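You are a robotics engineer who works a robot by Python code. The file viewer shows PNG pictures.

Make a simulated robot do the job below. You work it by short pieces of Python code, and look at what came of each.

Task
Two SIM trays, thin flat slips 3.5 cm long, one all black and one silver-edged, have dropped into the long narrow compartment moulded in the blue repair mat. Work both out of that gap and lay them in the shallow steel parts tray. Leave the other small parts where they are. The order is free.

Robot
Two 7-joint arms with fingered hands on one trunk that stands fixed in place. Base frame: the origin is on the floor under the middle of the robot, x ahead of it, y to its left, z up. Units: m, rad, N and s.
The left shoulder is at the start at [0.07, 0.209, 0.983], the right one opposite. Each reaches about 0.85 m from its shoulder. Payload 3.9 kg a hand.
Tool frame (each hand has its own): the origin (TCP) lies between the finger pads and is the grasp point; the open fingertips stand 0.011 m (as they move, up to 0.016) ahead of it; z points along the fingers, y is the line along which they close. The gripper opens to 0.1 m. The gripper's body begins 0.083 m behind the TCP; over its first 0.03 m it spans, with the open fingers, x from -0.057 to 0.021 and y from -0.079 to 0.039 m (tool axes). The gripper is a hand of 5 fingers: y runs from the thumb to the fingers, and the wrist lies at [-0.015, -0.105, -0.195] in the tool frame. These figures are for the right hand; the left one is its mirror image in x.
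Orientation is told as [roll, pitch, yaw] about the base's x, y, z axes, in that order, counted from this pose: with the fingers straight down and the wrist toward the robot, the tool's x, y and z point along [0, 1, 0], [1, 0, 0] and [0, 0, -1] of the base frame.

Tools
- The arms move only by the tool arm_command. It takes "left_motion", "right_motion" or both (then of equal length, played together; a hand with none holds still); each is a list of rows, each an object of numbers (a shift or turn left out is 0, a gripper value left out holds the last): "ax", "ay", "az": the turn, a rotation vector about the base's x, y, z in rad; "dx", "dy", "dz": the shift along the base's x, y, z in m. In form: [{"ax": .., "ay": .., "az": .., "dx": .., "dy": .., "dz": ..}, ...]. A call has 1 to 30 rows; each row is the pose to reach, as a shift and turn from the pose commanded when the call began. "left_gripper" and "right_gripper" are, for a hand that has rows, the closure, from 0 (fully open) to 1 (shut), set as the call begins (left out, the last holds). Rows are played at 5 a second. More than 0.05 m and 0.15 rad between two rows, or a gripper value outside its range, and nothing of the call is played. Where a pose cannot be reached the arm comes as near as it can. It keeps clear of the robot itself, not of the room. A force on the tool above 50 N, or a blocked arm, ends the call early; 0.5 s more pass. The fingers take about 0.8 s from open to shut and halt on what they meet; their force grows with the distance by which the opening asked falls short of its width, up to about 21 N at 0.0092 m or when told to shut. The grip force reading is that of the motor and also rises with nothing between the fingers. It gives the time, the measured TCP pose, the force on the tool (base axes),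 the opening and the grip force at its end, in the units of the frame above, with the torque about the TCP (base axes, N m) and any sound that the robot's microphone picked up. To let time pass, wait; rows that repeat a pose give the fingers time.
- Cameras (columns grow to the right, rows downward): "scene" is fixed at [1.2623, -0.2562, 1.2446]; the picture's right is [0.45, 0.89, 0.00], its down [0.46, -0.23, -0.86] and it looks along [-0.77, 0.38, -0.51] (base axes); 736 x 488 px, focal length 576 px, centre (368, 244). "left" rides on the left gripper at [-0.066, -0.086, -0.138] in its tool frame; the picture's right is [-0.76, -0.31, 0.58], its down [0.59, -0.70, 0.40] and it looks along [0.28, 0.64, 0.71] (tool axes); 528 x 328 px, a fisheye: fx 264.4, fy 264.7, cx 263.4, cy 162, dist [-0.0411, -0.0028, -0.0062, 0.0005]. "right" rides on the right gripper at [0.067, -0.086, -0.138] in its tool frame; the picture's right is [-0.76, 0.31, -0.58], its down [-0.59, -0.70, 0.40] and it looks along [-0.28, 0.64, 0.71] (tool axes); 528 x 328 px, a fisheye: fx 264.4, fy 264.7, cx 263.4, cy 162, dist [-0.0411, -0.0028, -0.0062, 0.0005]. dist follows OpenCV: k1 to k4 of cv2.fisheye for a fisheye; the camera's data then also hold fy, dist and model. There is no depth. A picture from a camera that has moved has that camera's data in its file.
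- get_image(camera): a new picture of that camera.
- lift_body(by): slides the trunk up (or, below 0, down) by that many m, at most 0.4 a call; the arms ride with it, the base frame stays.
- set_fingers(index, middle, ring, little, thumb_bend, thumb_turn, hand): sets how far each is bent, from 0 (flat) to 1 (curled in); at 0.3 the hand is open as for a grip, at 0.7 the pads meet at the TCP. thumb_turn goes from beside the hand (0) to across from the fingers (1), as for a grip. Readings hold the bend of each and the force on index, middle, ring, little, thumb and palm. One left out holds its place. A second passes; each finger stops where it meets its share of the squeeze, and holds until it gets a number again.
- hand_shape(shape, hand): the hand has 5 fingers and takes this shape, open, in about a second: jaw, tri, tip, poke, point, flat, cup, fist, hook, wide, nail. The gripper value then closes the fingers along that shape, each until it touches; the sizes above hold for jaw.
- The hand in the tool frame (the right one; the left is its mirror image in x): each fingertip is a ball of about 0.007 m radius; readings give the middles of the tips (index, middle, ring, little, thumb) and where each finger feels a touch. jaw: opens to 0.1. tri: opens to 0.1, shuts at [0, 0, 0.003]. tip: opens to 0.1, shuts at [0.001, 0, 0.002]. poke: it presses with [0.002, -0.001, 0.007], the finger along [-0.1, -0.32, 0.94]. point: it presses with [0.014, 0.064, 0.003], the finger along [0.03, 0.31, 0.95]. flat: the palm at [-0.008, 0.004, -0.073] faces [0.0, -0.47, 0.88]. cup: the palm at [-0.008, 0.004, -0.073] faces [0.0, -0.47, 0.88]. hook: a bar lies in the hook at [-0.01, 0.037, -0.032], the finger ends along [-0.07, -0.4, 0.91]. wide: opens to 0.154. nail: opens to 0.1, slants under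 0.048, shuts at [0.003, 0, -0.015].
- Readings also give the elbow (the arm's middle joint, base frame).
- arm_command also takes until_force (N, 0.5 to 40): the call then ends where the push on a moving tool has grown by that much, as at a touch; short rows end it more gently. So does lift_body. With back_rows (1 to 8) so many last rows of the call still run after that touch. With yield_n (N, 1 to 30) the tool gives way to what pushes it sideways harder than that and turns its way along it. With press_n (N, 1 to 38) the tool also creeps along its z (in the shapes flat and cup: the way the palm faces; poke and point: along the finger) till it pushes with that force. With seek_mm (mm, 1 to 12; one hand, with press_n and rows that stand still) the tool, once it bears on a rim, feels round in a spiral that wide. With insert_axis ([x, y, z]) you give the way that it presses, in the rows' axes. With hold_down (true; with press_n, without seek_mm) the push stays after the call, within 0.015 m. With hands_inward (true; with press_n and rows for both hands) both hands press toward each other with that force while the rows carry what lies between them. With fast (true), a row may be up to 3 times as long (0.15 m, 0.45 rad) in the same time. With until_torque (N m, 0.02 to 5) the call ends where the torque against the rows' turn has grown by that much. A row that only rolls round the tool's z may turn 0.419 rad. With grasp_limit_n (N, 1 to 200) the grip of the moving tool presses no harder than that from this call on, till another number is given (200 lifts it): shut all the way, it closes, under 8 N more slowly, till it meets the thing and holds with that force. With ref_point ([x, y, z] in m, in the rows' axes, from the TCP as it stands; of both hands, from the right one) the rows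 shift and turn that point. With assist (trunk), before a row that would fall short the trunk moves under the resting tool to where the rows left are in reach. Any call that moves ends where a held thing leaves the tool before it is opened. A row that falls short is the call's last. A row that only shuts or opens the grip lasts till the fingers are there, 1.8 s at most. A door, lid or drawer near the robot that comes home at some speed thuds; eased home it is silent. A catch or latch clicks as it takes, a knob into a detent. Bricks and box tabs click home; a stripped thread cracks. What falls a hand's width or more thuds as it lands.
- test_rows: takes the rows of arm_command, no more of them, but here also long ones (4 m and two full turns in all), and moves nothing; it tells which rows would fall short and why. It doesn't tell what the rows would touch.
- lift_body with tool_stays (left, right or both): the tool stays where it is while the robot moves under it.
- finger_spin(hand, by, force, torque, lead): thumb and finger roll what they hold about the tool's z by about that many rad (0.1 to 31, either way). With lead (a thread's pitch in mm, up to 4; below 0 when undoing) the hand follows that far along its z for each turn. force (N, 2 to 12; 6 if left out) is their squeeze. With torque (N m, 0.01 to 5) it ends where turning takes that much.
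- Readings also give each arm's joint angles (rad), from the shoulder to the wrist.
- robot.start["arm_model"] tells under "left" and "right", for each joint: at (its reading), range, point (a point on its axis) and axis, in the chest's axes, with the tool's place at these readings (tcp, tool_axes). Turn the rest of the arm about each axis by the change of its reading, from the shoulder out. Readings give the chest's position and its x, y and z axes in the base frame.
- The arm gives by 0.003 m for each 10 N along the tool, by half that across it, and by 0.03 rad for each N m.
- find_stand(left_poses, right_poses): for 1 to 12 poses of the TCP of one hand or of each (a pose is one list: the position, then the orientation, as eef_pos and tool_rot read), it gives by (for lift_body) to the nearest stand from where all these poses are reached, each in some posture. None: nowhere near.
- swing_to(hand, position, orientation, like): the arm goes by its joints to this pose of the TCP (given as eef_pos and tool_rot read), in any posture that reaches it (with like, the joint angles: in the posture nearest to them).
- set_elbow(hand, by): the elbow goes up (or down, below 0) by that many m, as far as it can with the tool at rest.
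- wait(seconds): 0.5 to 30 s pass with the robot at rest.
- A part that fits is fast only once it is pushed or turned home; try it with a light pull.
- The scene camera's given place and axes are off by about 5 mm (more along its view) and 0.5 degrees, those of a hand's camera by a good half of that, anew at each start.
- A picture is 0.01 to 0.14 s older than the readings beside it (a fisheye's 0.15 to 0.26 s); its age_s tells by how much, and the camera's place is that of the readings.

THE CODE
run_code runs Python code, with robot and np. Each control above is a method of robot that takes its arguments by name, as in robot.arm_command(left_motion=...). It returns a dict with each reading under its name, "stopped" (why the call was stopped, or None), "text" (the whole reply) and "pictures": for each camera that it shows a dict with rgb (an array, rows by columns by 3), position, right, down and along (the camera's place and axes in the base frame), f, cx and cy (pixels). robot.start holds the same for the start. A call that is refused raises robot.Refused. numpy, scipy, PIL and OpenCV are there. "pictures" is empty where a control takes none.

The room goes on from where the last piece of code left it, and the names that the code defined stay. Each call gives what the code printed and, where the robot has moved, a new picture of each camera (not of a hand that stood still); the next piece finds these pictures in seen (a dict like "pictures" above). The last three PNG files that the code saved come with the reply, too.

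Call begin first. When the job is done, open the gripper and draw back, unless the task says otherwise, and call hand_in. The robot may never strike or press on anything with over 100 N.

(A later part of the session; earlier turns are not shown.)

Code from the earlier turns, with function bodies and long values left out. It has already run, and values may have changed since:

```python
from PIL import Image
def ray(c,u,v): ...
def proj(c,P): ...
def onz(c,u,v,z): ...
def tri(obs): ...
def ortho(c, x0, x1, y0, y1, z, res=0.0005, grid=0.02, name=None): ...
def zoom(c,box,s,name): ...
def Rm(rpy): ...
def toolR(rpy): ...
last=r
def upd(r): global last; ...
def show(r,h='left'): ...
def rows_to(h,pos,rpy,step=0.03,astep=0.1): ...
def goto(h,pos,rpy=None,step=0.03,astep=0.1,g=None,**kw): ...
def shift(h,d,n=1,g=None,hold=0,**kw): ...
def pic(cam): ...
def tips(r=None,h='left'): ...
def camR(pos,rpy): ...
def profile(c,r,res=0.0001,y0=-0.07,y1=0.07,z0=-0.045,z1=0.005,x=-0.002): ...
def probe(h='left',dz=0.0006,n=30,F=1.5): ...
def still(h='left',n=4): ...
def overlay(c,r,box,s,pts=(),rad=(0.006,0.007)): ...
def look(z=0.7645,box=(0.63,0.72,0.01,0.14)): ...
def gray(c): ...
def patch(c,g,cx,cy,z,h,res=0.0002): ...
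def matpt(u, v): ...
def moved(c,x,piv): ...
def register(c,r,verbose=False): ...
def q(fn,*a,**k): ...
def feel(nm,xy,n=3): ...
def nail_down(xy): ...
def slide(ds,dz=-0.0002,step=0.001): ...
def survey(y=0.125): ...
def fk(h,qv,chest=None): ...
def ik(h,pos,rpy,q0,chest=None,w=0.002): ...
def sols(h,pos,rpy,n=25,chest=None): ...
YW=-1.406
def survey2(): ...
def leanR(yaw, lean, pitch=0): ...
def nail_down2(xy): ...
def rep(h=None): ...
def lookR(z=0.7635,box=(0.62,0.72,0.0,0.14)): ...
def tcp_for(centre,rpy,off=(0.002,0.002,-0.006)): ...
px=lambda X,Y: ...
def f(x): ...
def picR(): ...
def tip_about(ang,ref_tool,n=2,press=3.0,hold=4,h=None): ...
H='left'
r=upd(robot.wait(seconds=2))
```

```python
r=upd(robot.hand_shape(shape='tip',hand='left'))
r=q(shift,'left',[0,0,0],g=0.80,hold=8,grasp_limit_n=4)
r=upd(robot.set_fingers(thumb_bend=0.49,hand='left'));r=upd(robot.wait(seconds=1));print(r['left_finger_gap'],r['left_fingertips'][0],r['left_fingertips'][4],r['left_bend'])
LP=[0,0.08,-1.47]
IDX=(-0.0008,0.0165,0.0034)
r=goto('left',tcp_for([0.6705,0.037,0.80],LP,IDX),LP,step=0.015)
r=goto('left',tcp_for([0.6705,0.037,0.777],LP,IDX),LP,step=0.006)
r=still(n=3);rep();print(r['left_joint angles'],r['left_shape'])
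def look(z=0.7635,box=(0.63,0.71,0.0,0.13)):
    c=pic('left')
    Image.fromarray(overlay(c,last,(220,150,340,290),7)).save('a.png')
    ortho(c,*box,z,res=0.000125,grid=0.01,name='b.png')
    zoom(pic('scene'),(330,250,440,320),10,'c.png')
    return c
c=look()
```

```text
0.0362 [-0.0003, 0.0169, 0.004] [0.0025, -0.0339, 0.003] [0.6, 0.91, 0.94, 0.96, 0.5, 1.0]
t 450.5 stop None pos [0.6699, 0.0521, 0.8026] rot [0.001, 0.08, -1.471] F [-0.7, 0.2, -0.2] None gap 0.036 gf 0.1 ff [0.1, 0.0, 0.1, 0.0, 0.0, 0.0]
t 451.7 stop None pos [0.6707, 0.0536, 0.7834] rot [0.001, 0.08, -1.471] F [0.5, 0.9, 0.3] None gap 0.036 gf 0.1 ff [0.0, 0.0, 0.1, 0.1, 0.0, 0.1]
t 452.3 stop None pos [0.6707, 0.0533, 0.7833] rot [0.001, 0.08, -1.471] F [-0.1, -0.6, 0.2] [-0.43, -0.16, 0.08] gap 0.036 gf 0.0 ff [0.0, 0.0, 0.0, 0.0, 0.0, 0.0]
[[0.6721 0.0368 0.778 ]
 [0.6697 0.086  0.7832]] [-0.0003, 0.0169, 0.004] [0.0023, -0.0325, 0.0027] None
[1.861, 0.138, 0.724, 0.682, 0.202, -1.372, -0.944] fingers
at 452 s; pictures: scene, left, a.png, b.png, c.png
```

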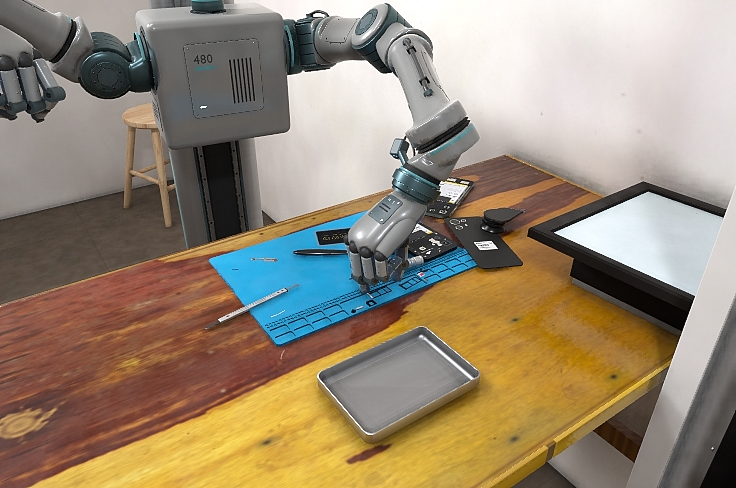

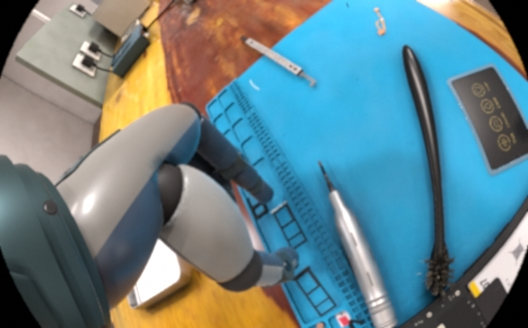

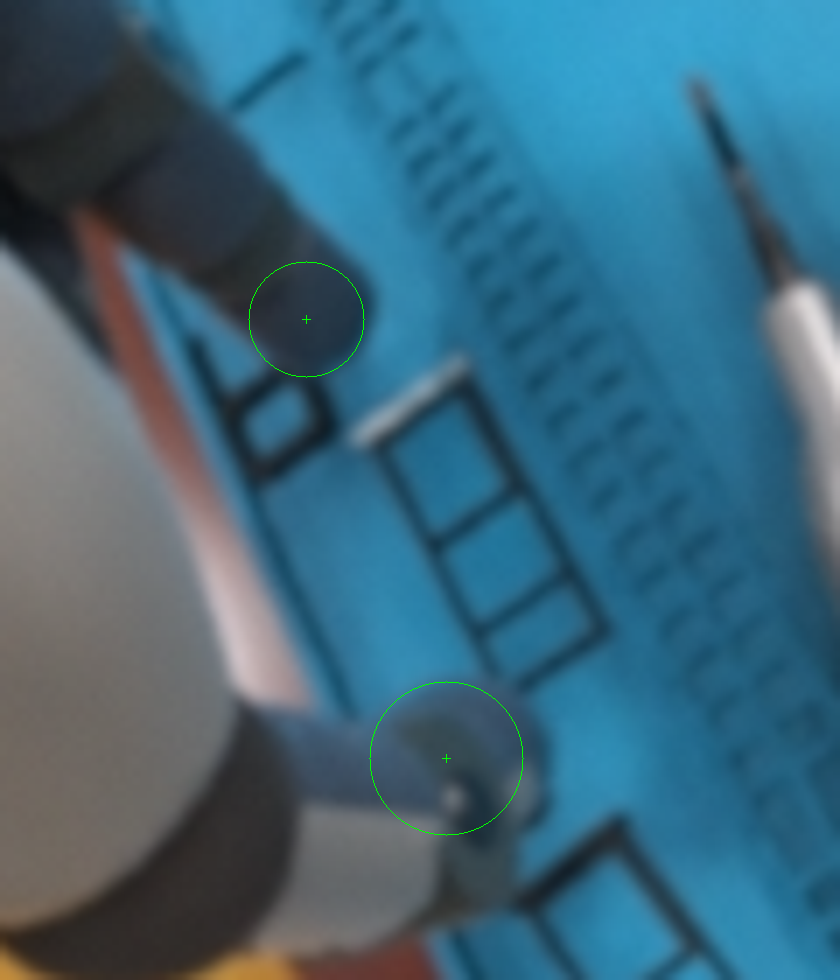

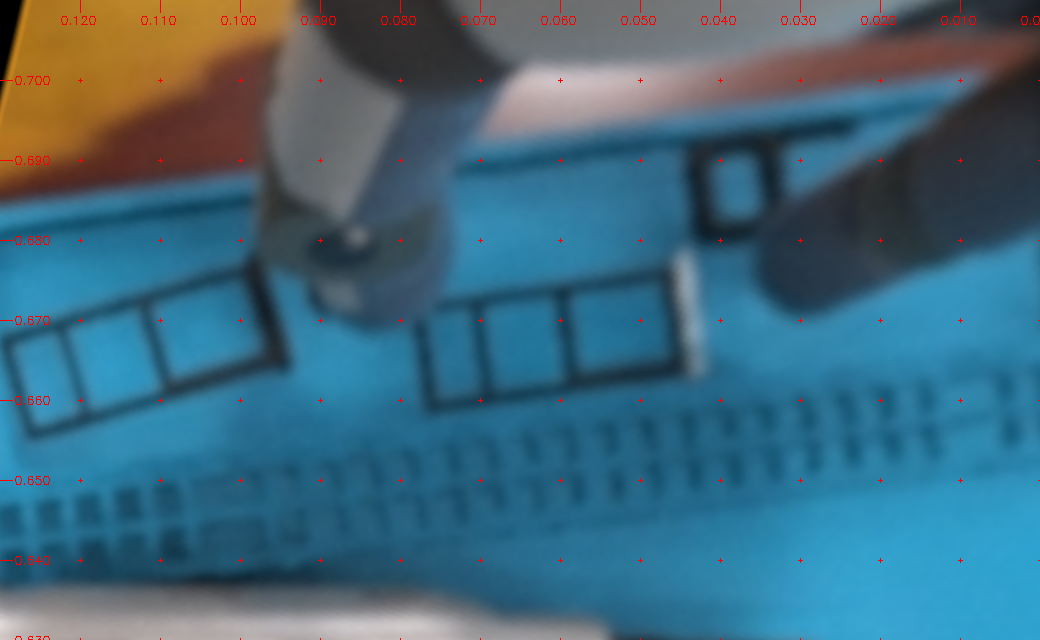

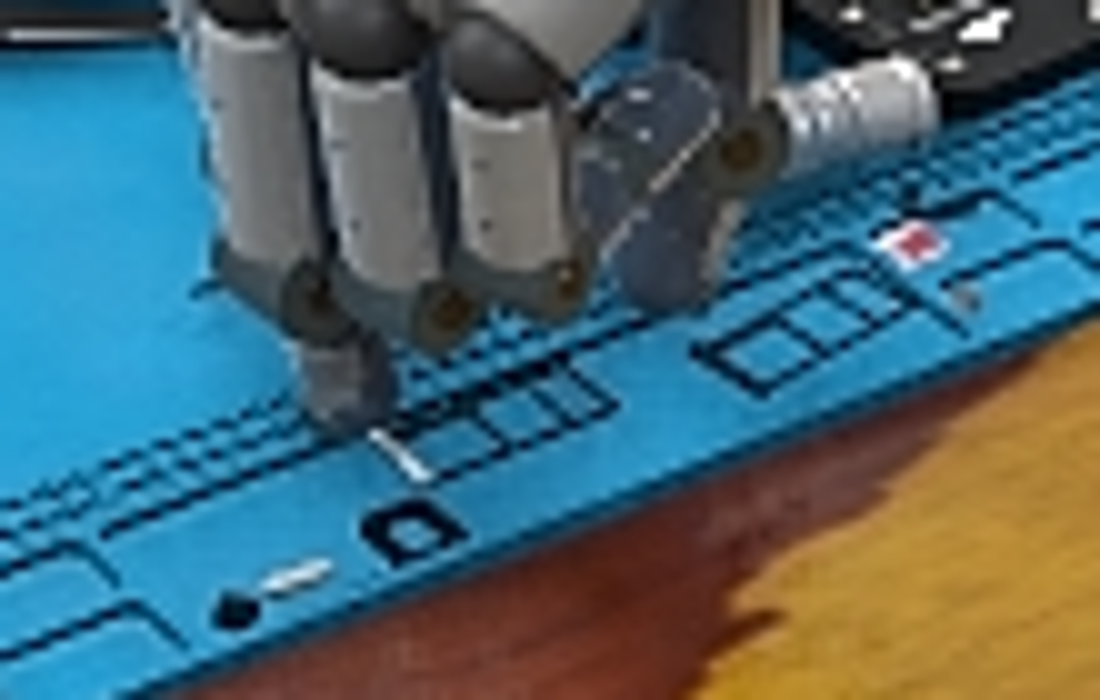

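```python
def move_ref(d,daz=0,ref=IDX,n=3,hold=1,**kw):
    R=toolR(last['left_tool_rot']);rf=R@np.array(ref)
    rows=[dict(dx=d[0]*t,dy=d[1]*t,dz=d[2]*t,az=daz*t) for t in list(np.arange(1,n+1)/n)+[1.]*hold]
    r=upd(robot.arm_command(left_motion=rows,ref_point=list(map(float,rf)),**kw));show(r);return r
r=move_ref([-0.0008,0.0038,-0.004],daz=0.03)
r=probe(dz=0.0004,n=20,F=1.5);rep()
r=still(n=2);rep()
c=look()
```

```text
t 453.3 stop None pos [0.6687, 0.0572, 0.7784] rot [-0.004, 0.081, -1.44] F [-0.6, 0.3, 0.3] None gap 0.036 gf 0.0 ff [0.0, 0.0, 0.1, 0.1, 0.1, 0.0]
t 457.0 stop stopped in row 16 (left hand): the force on the tool changed by as much as was asked; the commanded pose now lies on the row's line, as far along as the tool got pos [0.6675, 0.0575, 0.7753] rot [-0.004, 0.081, -1.442] F [0.3, 0.2, 1.2] None gap 0.036 gf 0.4 ff [0.6, 0.1, 0.1, 0.0, 0.1, 0.0]
[[0.6693 0.0411 0.7699]
 [0.6656 0.0901 0.7752]] [-0.0003, 0.0169, 0.004] [0.0023, -0.0325, 0.0027] [[-0.0007, 0.0173, 0.01], None, None, None, None]
 touch base [0.6689 0.0411 0.7639]
t 457.4 stop None pos [0.6675, 0.0574, 0.7753] rot [-0.004, 0.081, -1.442] F [-0.1, -0.7, 0.2] [-0.16, -0.76, 1.0] gap 0.036 gf 0.3 ff [0.5, 0.1, 0.0, 0.0, 0.1, 0.0]
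[[0.6693 0.041  0.7699]
 [0.6656 0.09   0.7752]] [-0.0003, 0.0169, 0.004] [0.0023, -0.0325, 0.0027] [[-0.0009, 0.0161, 0.0091], None, None, None, None]
 touch base [0.6685 0.0421 0.7649]
at 457 s; pictures: scene, left, a.png, b.png, c.png
```

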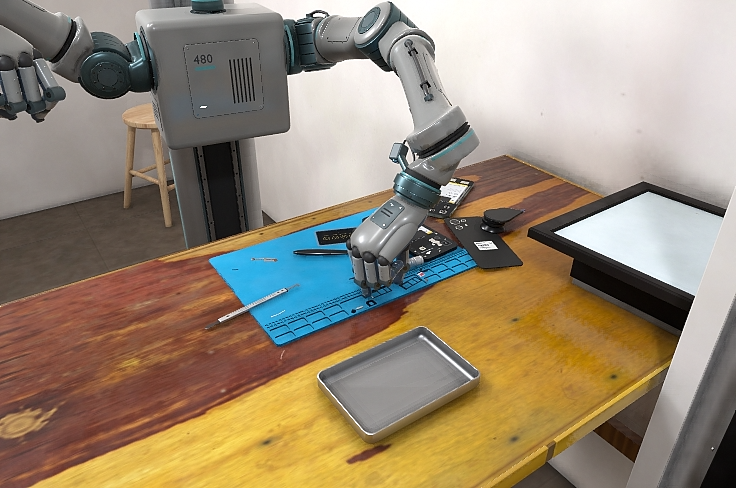

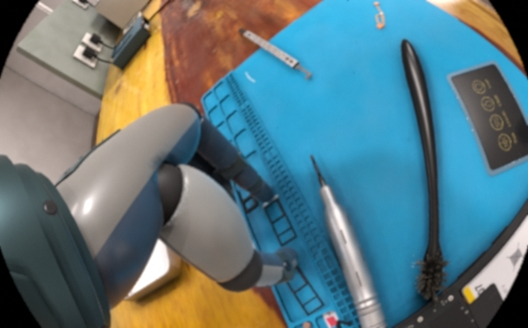

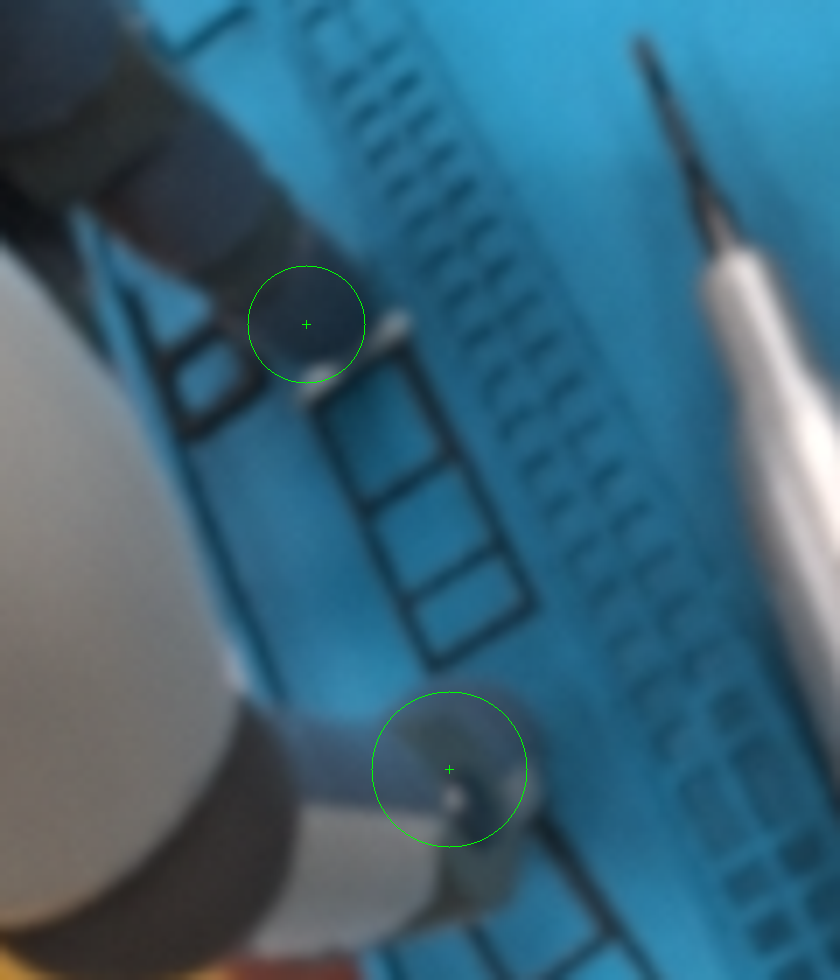

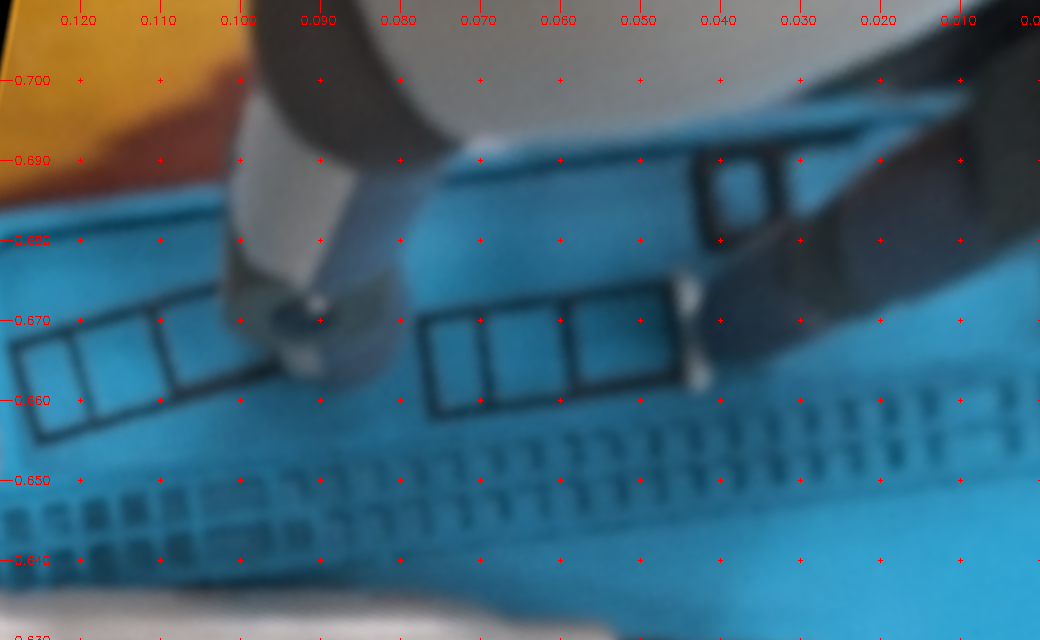

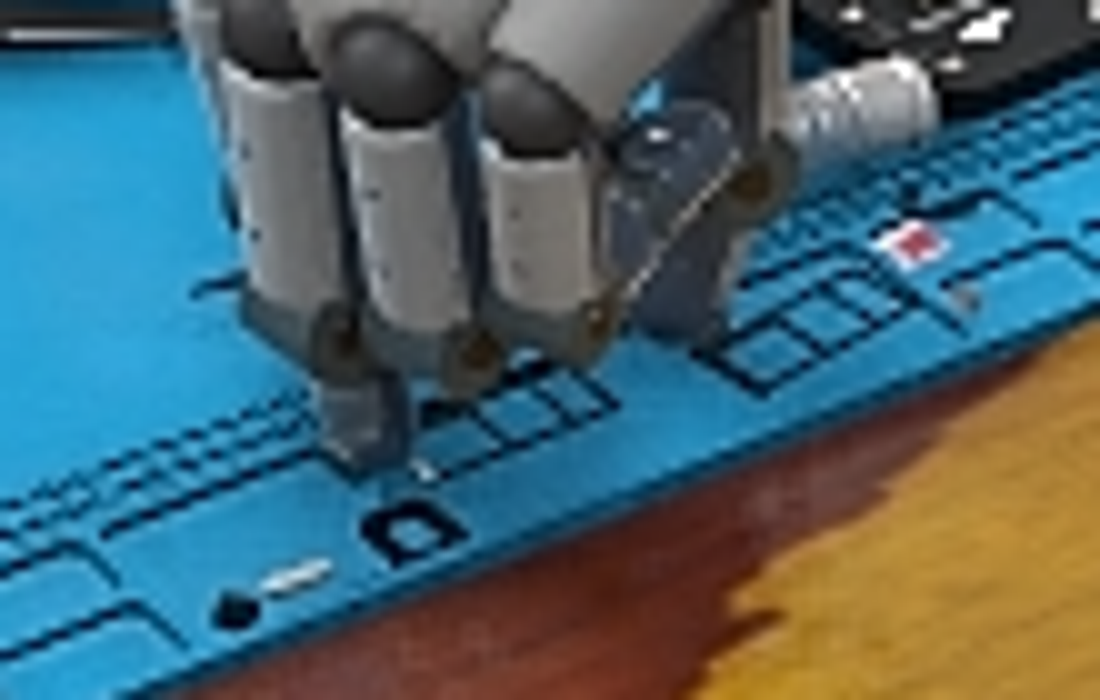

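```python
TY=np.array([0.13,-0.99,0])
def drag(d,press=1.5,n=None,hold=3,pre=2):
    n=n or max(1,int(np.ceil(abs(d)/0.0002)))
    rows=[{}]*pre+[dict(dx=TY[0]*d*t,dy=TY[1]*d*t) for t in list(np.arange(1,n+1)/n)+[1.]*hold]
    r=upd(robot.arm_command(left_motion=rows,press_n=press));show(r);rep();return r
r=drag(0.0012)
c=look()
```

```text
t 459.8 stop None pos [0.6692, 0.0565, 0.7744] rot [-0.004, 0.081, -1.442] F [-1.0, -0.2, 1.0] [-0.29, -0.16, 1.35] gap 0.0355 gf 0.7 ff [0.9, 0.1, 0.1, 0.0, 0.0, 0.0]
[[0.671  0.0401 0.769 ]
 [0.6673 0.0891 0.7743]] [-0.0003, 0.0169, 0.004] [0.0023, -0.0325, 0.0027] [[-0.0028, 0.0207, 0.0109], None, None, None, None]
 touch base [0.6689 0.0365 0.7619]
at 460 s; pictures: scene, a.png, b.png, c.png
```

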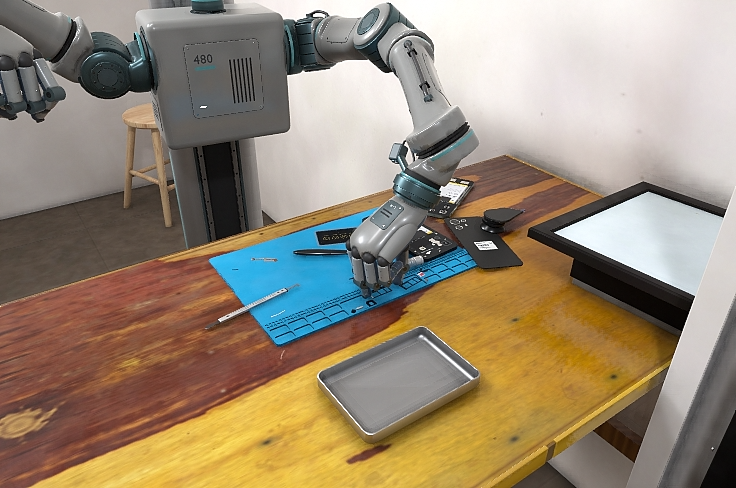

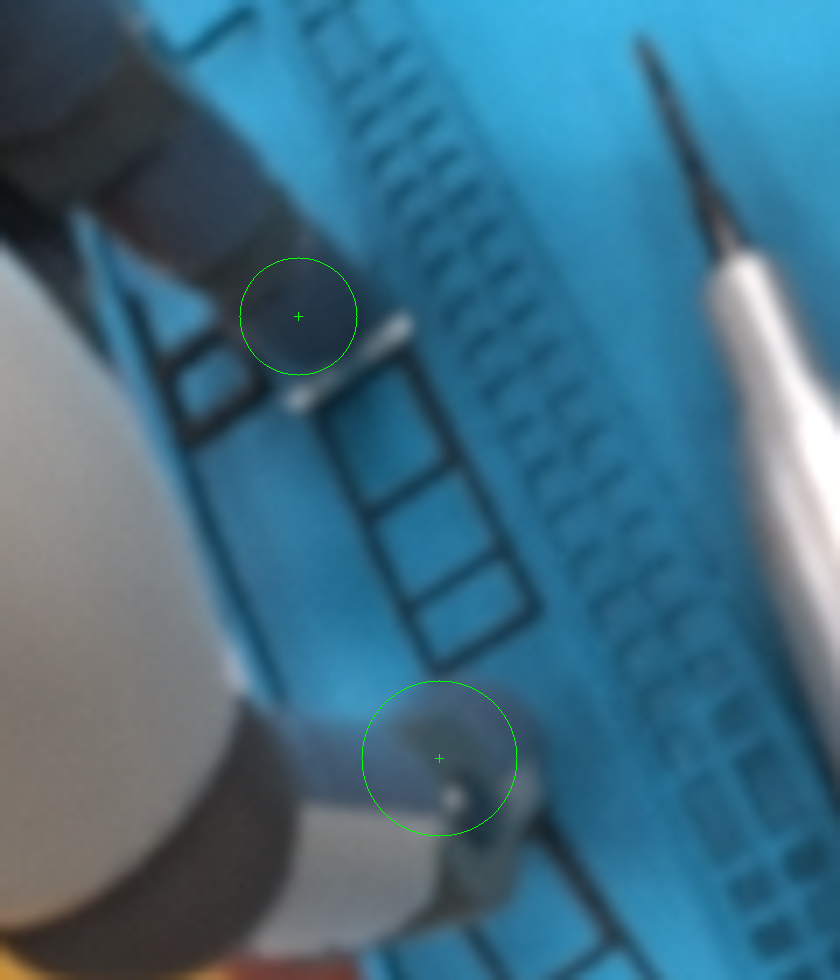

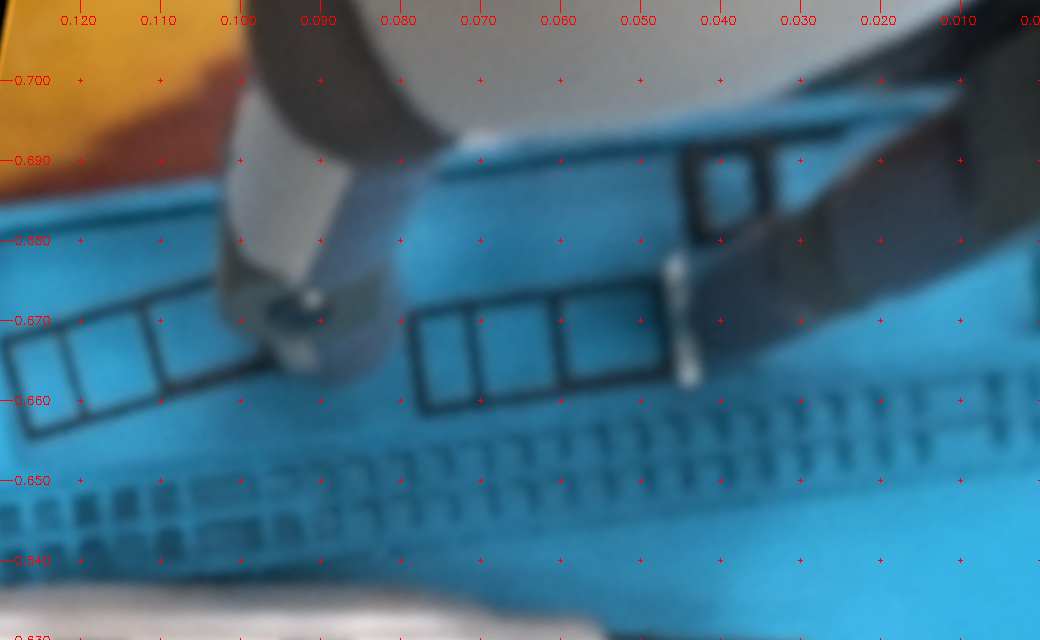

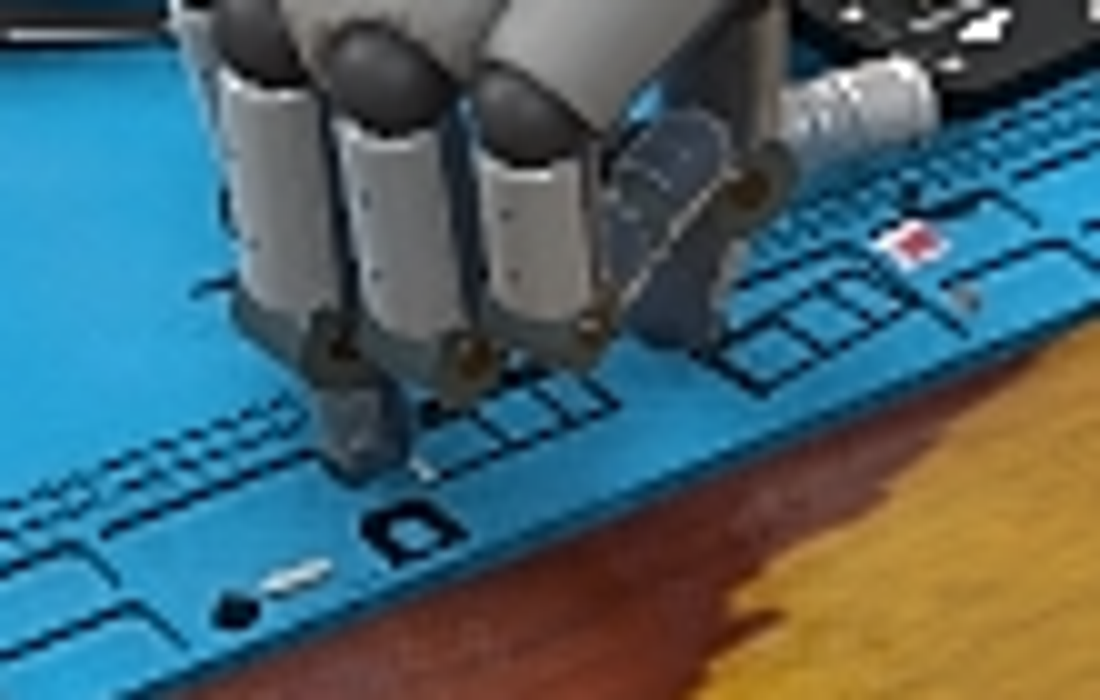

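```python
def rot_ref(ang,d=(0,0,0),ref=IDX,n=3,hold=1,**kw):
    R=toolR(last['left_tool_rot']);rf=R@np.array(ref);ax=np.cross(R[:,1],[0,0,-1]);ax/=np.linalg.norm(ax)
    rows=[dict(dx=d[0]*t,dy=d[1]*t,dz=d[2]*t,ax=ax[0]*ang*t,ay=ax[1]*ang*t) for t in list(np.arange(1,n+1)/n)+[1.]*hold]
    r=upd(robot.arm_command(left_motion=rows,ref_point=list(map(float,rf)),**kw));show(r);return r
shift('left',[0,0,0.004],n=3)
rot_ref(-0.03,d=-TY*0.0036)
r=probe(dz=0.0004,n=20,F=1.5);rep()
def crop(c,s=4,box=(235,160,335,280)): return np.array(Image.fromarray(c['rgb']).crop(box).resize(((box[2]-box[0])*s,(box[3]-box[1])*s),Image.BICUBIC))
ims=[]
r=drag(0.0,n=1);ims.append(crop(pic('left')))
for k in range(3):
    r=drag(0.0005,pre=0);ims.append(crop(pic('left')))
c=look()
Image.fromarray(np.hstack(ims)).save('a.png')
```

```text
t 460.7 stop None pos [0.6684, 0.0553, 0.7778] rot [-0.004, 0.081, -1.442] F [0.2, 0.3, -0.3] None gap 0.0357 gf 0.0 ff [0.0, 0.0, 0.0, 0.0, 0.1, 0.0]
t 461.6 stop None pos [0.6676, 0.0594, 0.7765] rot [-0.003, 0.054, -1.443] F [0.4, -0.4, 0.4] None gap 0.0357 gf 0.1 ff [0.0, 0.0, 0.0, 0.1, 0.0, 0.0]
t 464.3 stop stopped in row 11 (left hand): the force on the tool changed by as much as was asked; the commanded pose now lies on the row's line, as far along as the tool got pos [0.6682, 0.0596, 0.775] rot [-0.004, 0.053, -1.441] F [0.5, 0.1, 1.9] None gap 0.036 gf 0.4 ff [0.9, 0.0, 0.0, 0.1, 0.1, 0.0]
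[[0.67   0.043  0.7701]
 [0.6663 0.0922 0.774 ]] [-0.0003, 0.0169, 0.004] [0.0023, -0.0325, 0.0027] [[-0.0002, 0.0173, 0.0086], None, None, None, None]
 touch base [0.6701 0.0429 0.7655]
t 465.7 stop None pos [0.6682, 0.0595, 0.7746] rot [-0.004, 0.053, -1.441] F [0.8, 0.2, 1.4] [0.4, -0.12, 1.26] gap 0.036 gf 0.8 ff [1.5, 0.1, 0.1, 0.0, 0.0, 0.0]
[[0.67   0.0429 0.7697]
 [0.6663 0.0921 0.7736]] [-0.0003, 0.0169, 0.004] [0.0023, -0.0325, 0.0027] [[0.0001, 0.0167, 0.0089], None, None, None, None]
 touch base [0.6704 0.0434 0.7648]
t 467.1 stop None pos [0.6682, 0.0595, 0.7746] rot [-0.004, 0.053, -1.441] F [-0.1, -0.2, 1.4] [-0.02, -0.35, 1.29] gap 0.036 gf 1.4 ff [1.6, 0.0, 0.0, 0.0, 0.0, 0.0]
[[0.67   0.0429 0.7697]
 [0.6663 0.0921 0.7736]] [-0.0003, 0.0169, 0.004] [0.0023, -0.0325, 0.0027] [[-0.0002, 0.0166, 0.009], None, None, None, None]
 touch base [0.67   0.0435 0.7647]
t 468.5 stop None pos [0.6675, 0.0597, 0.7745] rot [-0.004, 0.053, -1.441] F [-0.6, -0.1, 2.7] [0.08, -0.3, 1.73] gap 0.0367 gf 0.9 ff [1.5, 0.0, 0.0, 0.0, 0.2, 0.1]
[[0.6691 0.0413 0.77  ]
 [0.666  0.0935 0.7731]] [-0.0008, 0.0187, 0.0035] [0.0029, -0.0336, 0.0032] [[0.0001, 0.0163, 0.0096], None, None, None, None]
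 touch base [0.6696 0.0441 0.764 ]
t 470.2 stop None pos [0.6667, 0.0592, 0.7737] rot [-0.003, 0.054, -1.441] F [0.0, 0.5, 1.6] [0.28, -0.07, 1.73] gap 0.0352 gf 1.3 ff [1.0, 0.1, 0.0, 0.0, 0.6, 0.1]
[[0.6683 0.0408 0.7692]
 [0.6643 0.092  0.7729]] [-0.0008, 0.0187, 0.0035] [0.0019, -0.0327, 0.0026] [[0.0, 0.0153, 0.0083], None, None, None, [0.0022, -0.0344, 0.0119]]
 touch base [0.6686 0.0445 0.7646]
 touch base [0.6643 0.0942 0.7637]
at 471 s; pictures: scene, b.png, c.png, a.png
```

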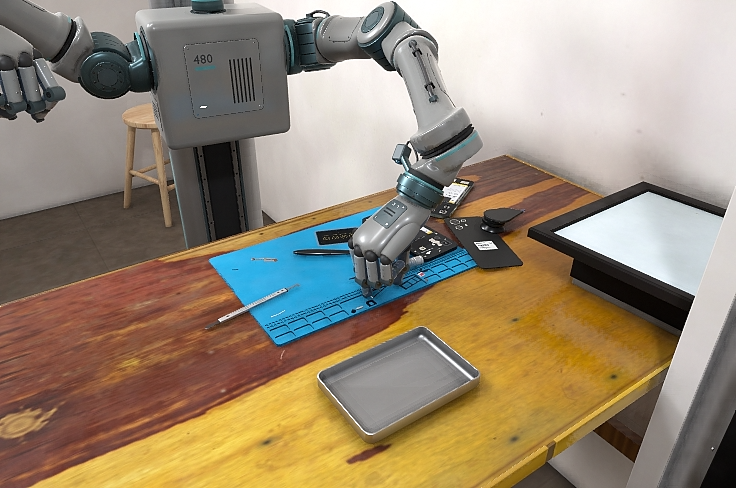

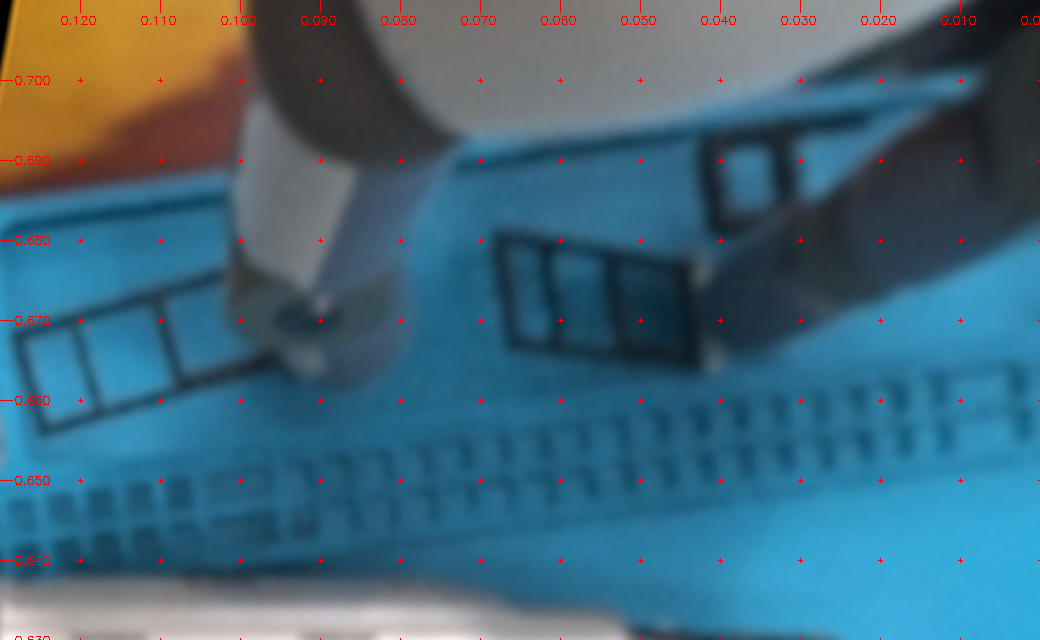

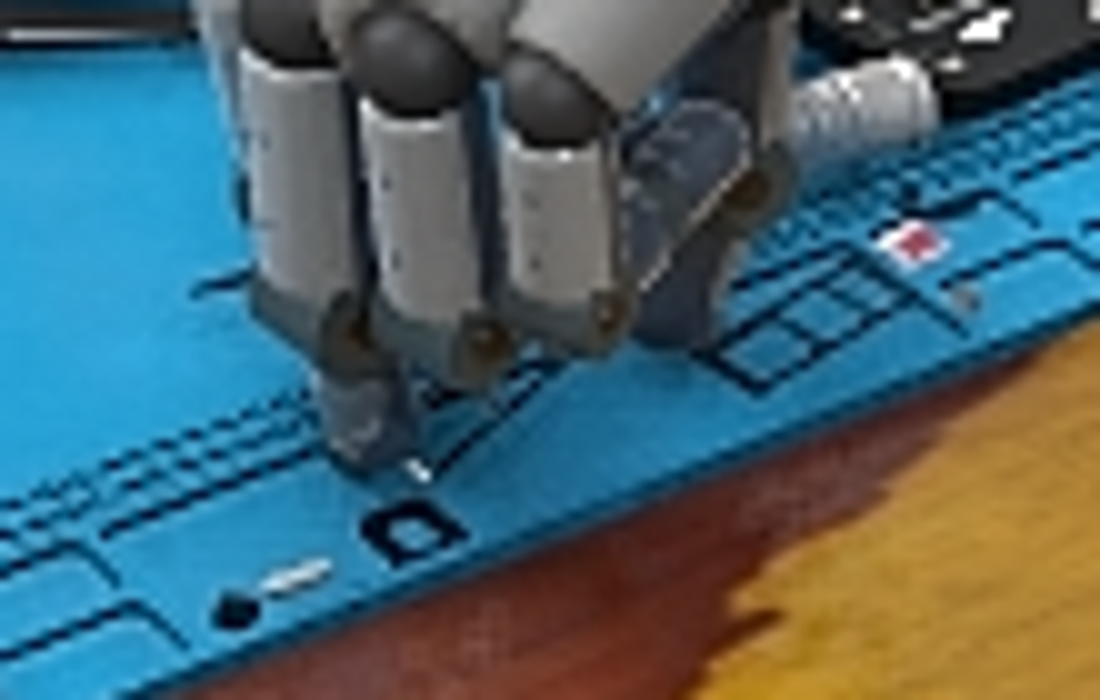

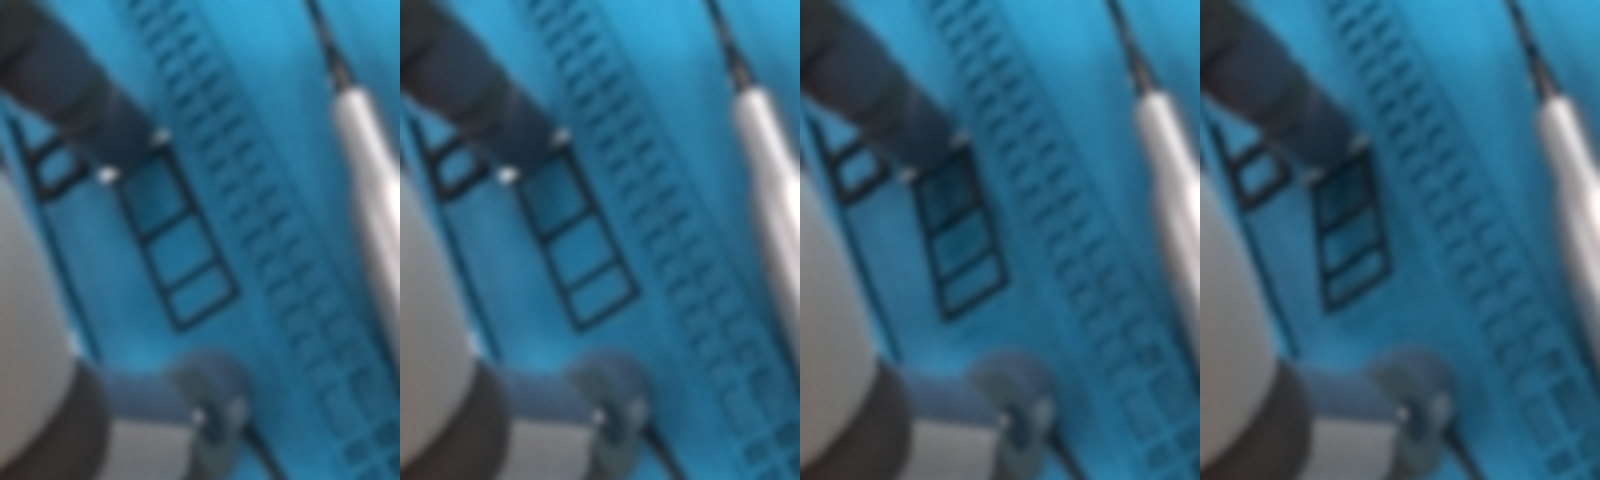

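```python
rep()
look()
```

```text
[[0.6683 0.0408 0.7692]
 [0.6643 0.092  0.7729]] [-0.0008, 0.0187, 0.0035] [0.0019, -0.0327, 0.0026] [[0.0, 0.0153, 0.0083], None, None, None, [0.0022, -0.0344, 0.0119]]
 touch base [0.6686 0.0445 0.7646]
 touch base [0.6643 0.0942 0.7637]
at 471 s; pictures: a.png, b.png, c.png
```

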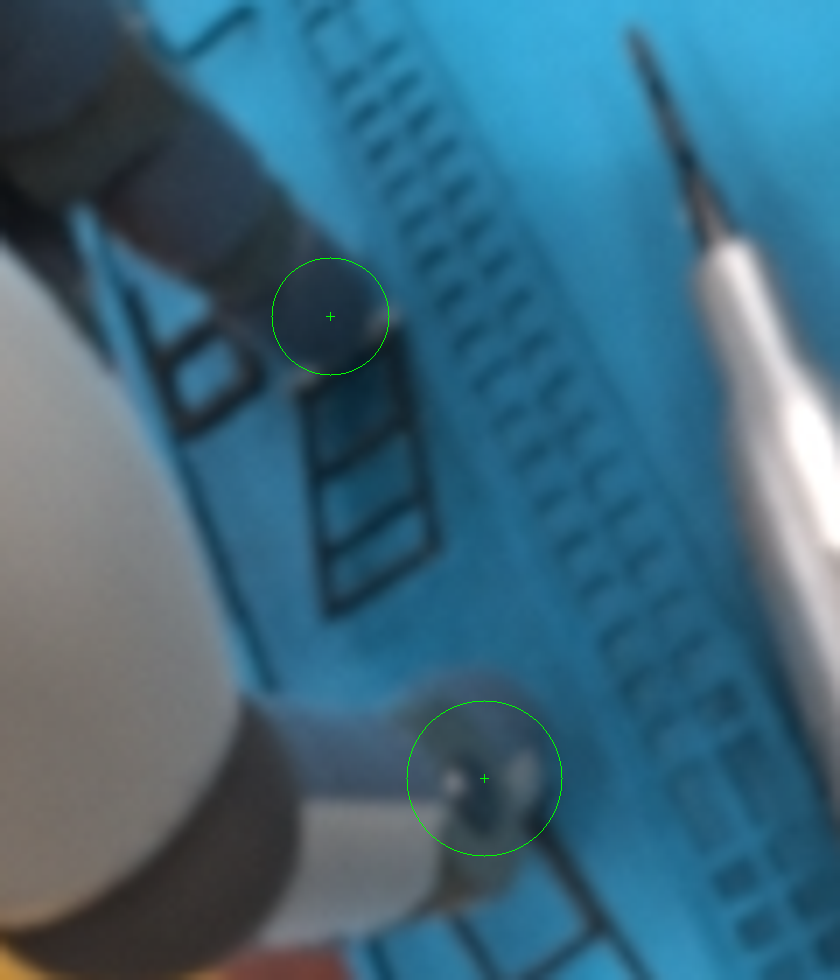

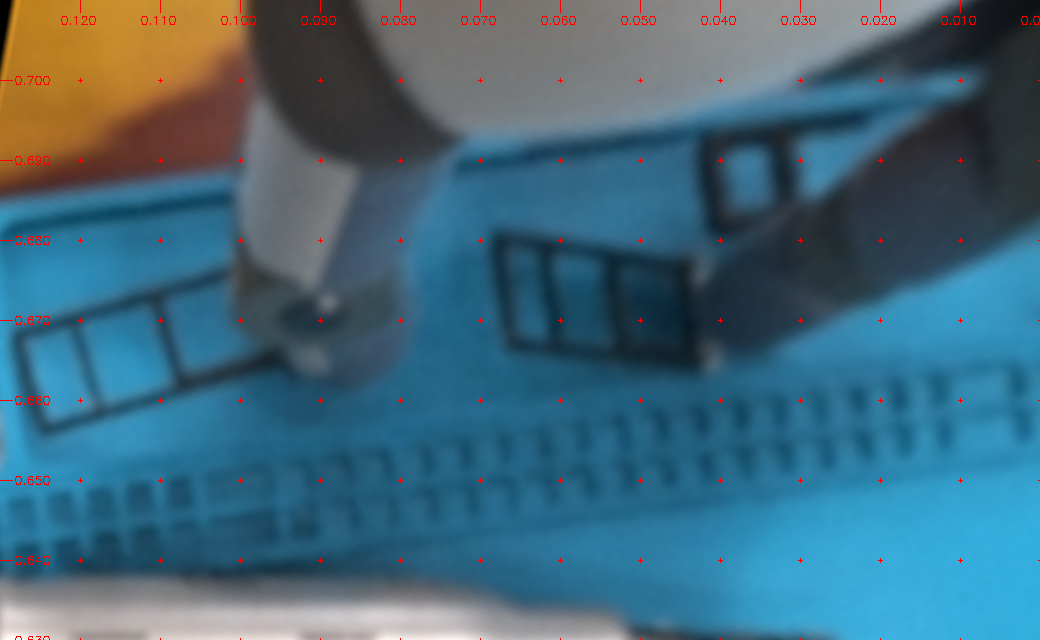

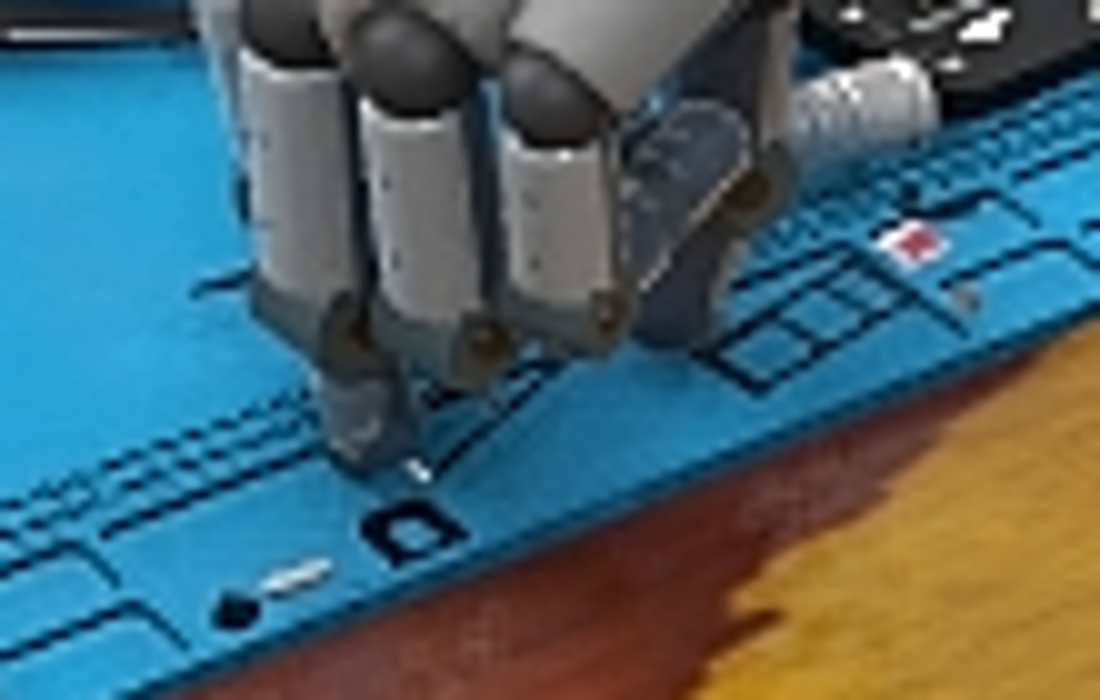

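```python
r=upd(robot.set_fingers(thumb_bend=0.53,hand='left'));show(r);rep()
c=look()
```

```text
t 471.4 stop None pos [0.6667, 0.0591, 0.7735] rot [-0.004, 0.053, -1.441] F [0.9, -0.5, 1.1] [0.4, -0.26, 1.18] gap 0.0316 gf 0.9 ff [1.2, 0.0, 0.0, 0.0, 0.0, 0.0]
[[0.6683 0.0407 0.769 ]
 [0.6643 0.0889 0.7724]] [-0.0008, 0.0187, 0.0035] [0.0015, -0.0298, 0.0027] [[-0.0002, 0.0151, 0.0088], None, None, None, None]
 touch base [0.6684 0.0446 0.7639]
at 471 s; pictures: scene, a.png, b.png, c.png
```

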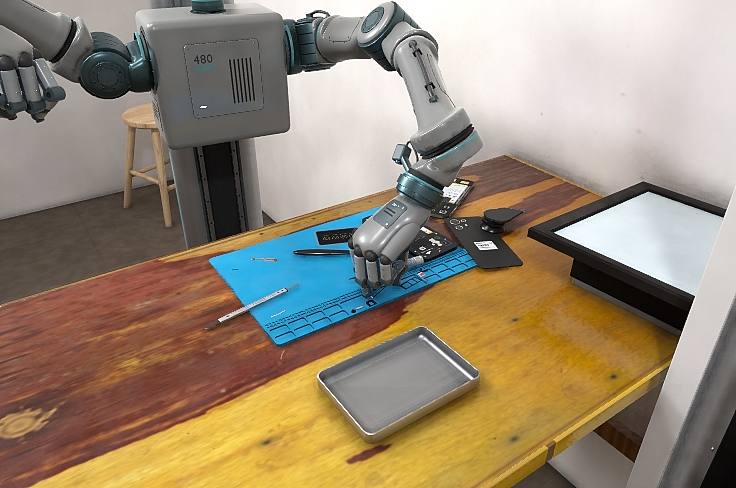

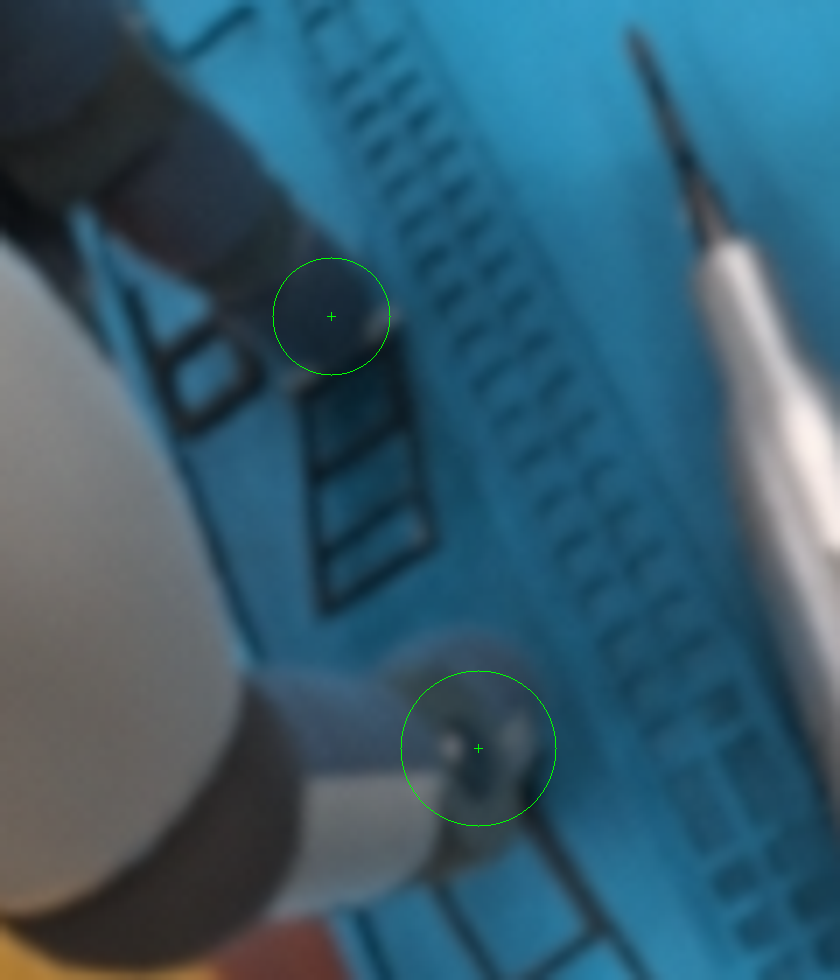

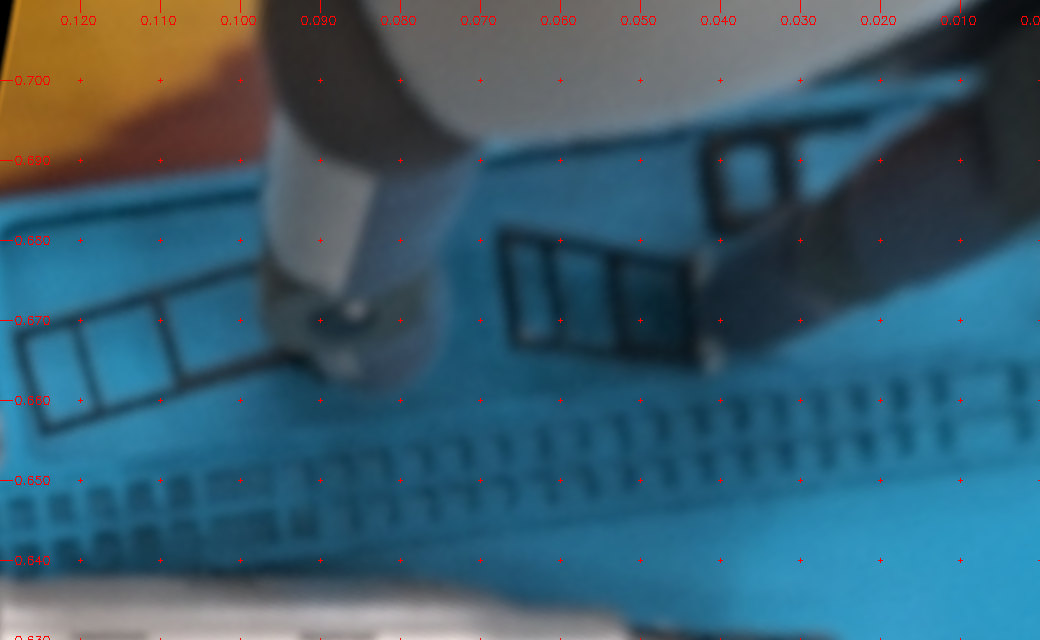

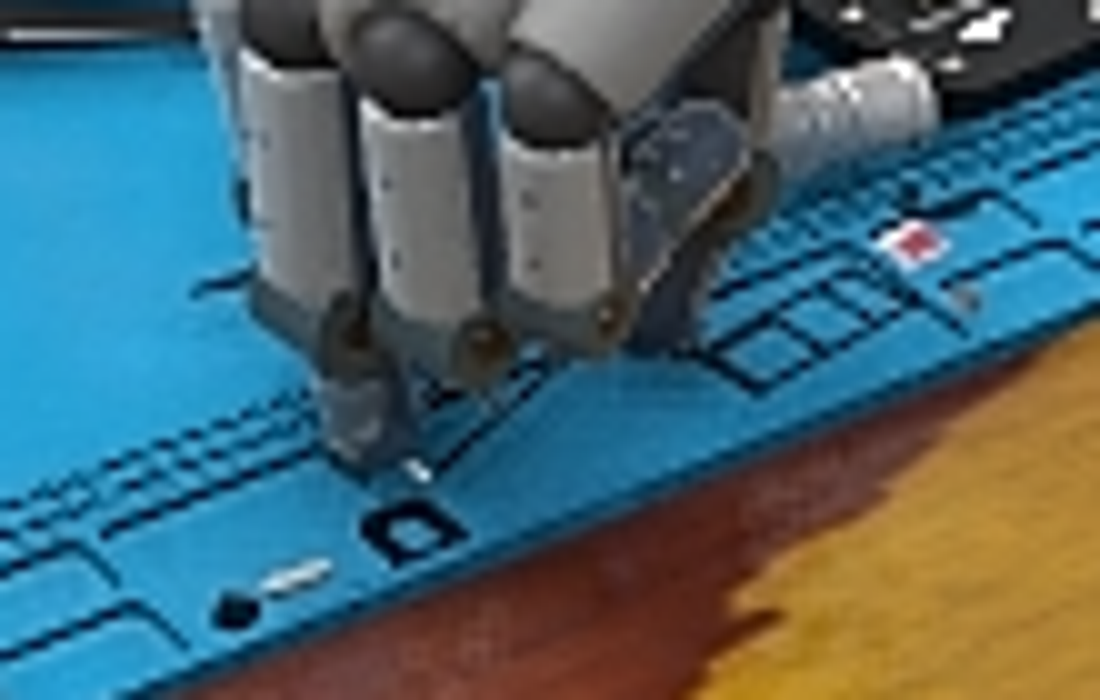

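```python
ims=[]
for tb in [0.56,0.585,0.605]:
    r=upd(robot.set_fingers(thumb_bend=tb,hand='left'));show(r);rep()
    q(robot.wait,seconds=0.5)
    ims.append(crop(pic('left'),s=5))
Image.fromarray(np.hstack(ims)).save('d.png')
zoom(pic('scene'),(330,250,440,320),10,'c.png')
```

```text
t 472.3 stop None pos [0.6668, 0.0592, 0.7735] rot [-0.004, 0.053, -1.441] F [0.0, 0.1, 1.4] [0.1, -0.45, 1.32] gap 0.0283 gf 0.6 ff [1.2, 0.0, 0.0, 0.0, 0.0, 0.0]
[[0.6684 0.0408 0.769 ]
 [0.6641 0.0851 0.7712]] [-0.0008, 0.0187, 0.0035] [0.0007, -0.0259, 0.0037] [[0.0003, 0.0148, 0.0097], None, None, None, None]
 touch base [0.6689 0.0451 0.763 ]
t 473.7 stop None pos [0.6668, 0.0591, 0.7735] rot [-0.004, 0.053, -1.441] F [-0.5, -0.6, 0.9] [0.06, -0.29, 0.95] gap 0.0259 gf 0.7 ff [1.2, 0.0, 0.0, 0.0, 0.1, 0.0]
[[0.6684 0.0407 0.769 ]
 [0.6654 0.0816 0.7715]] [-0.0008, 0.0187, 0.0035] [0.0015, -0.0224, 0.0032] [[0.0004, 0.0155, 0.0091], None, None, None, None]
 touch base [0.6691 0.0443 0.7636]
t 475.1 stop None pos [0.6667, 0.0591, 0.7735] rot [-0.004, 0.053, -1.441] F [0.6, 1.1, 1.6] [0.04, -0.32, 1.14] gap 0.023 gf 0.6 ff [1.1, 0.1, 0.1, 0.0, 0.0, 0.1]
[[0.6683 0.0407 0.769 ]
 [0.6644 0.079  0.7714]] [-0.0008, 0.0187, 0.0035] [0.0003, -0.0199, 0.0032] [[0.0, 0.0144, 0.0094], None, None, None, None]
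 touch base [0.6685 0.0453 0.7634]
at 476 s; pictures: scene, left, d.png, c.png
```

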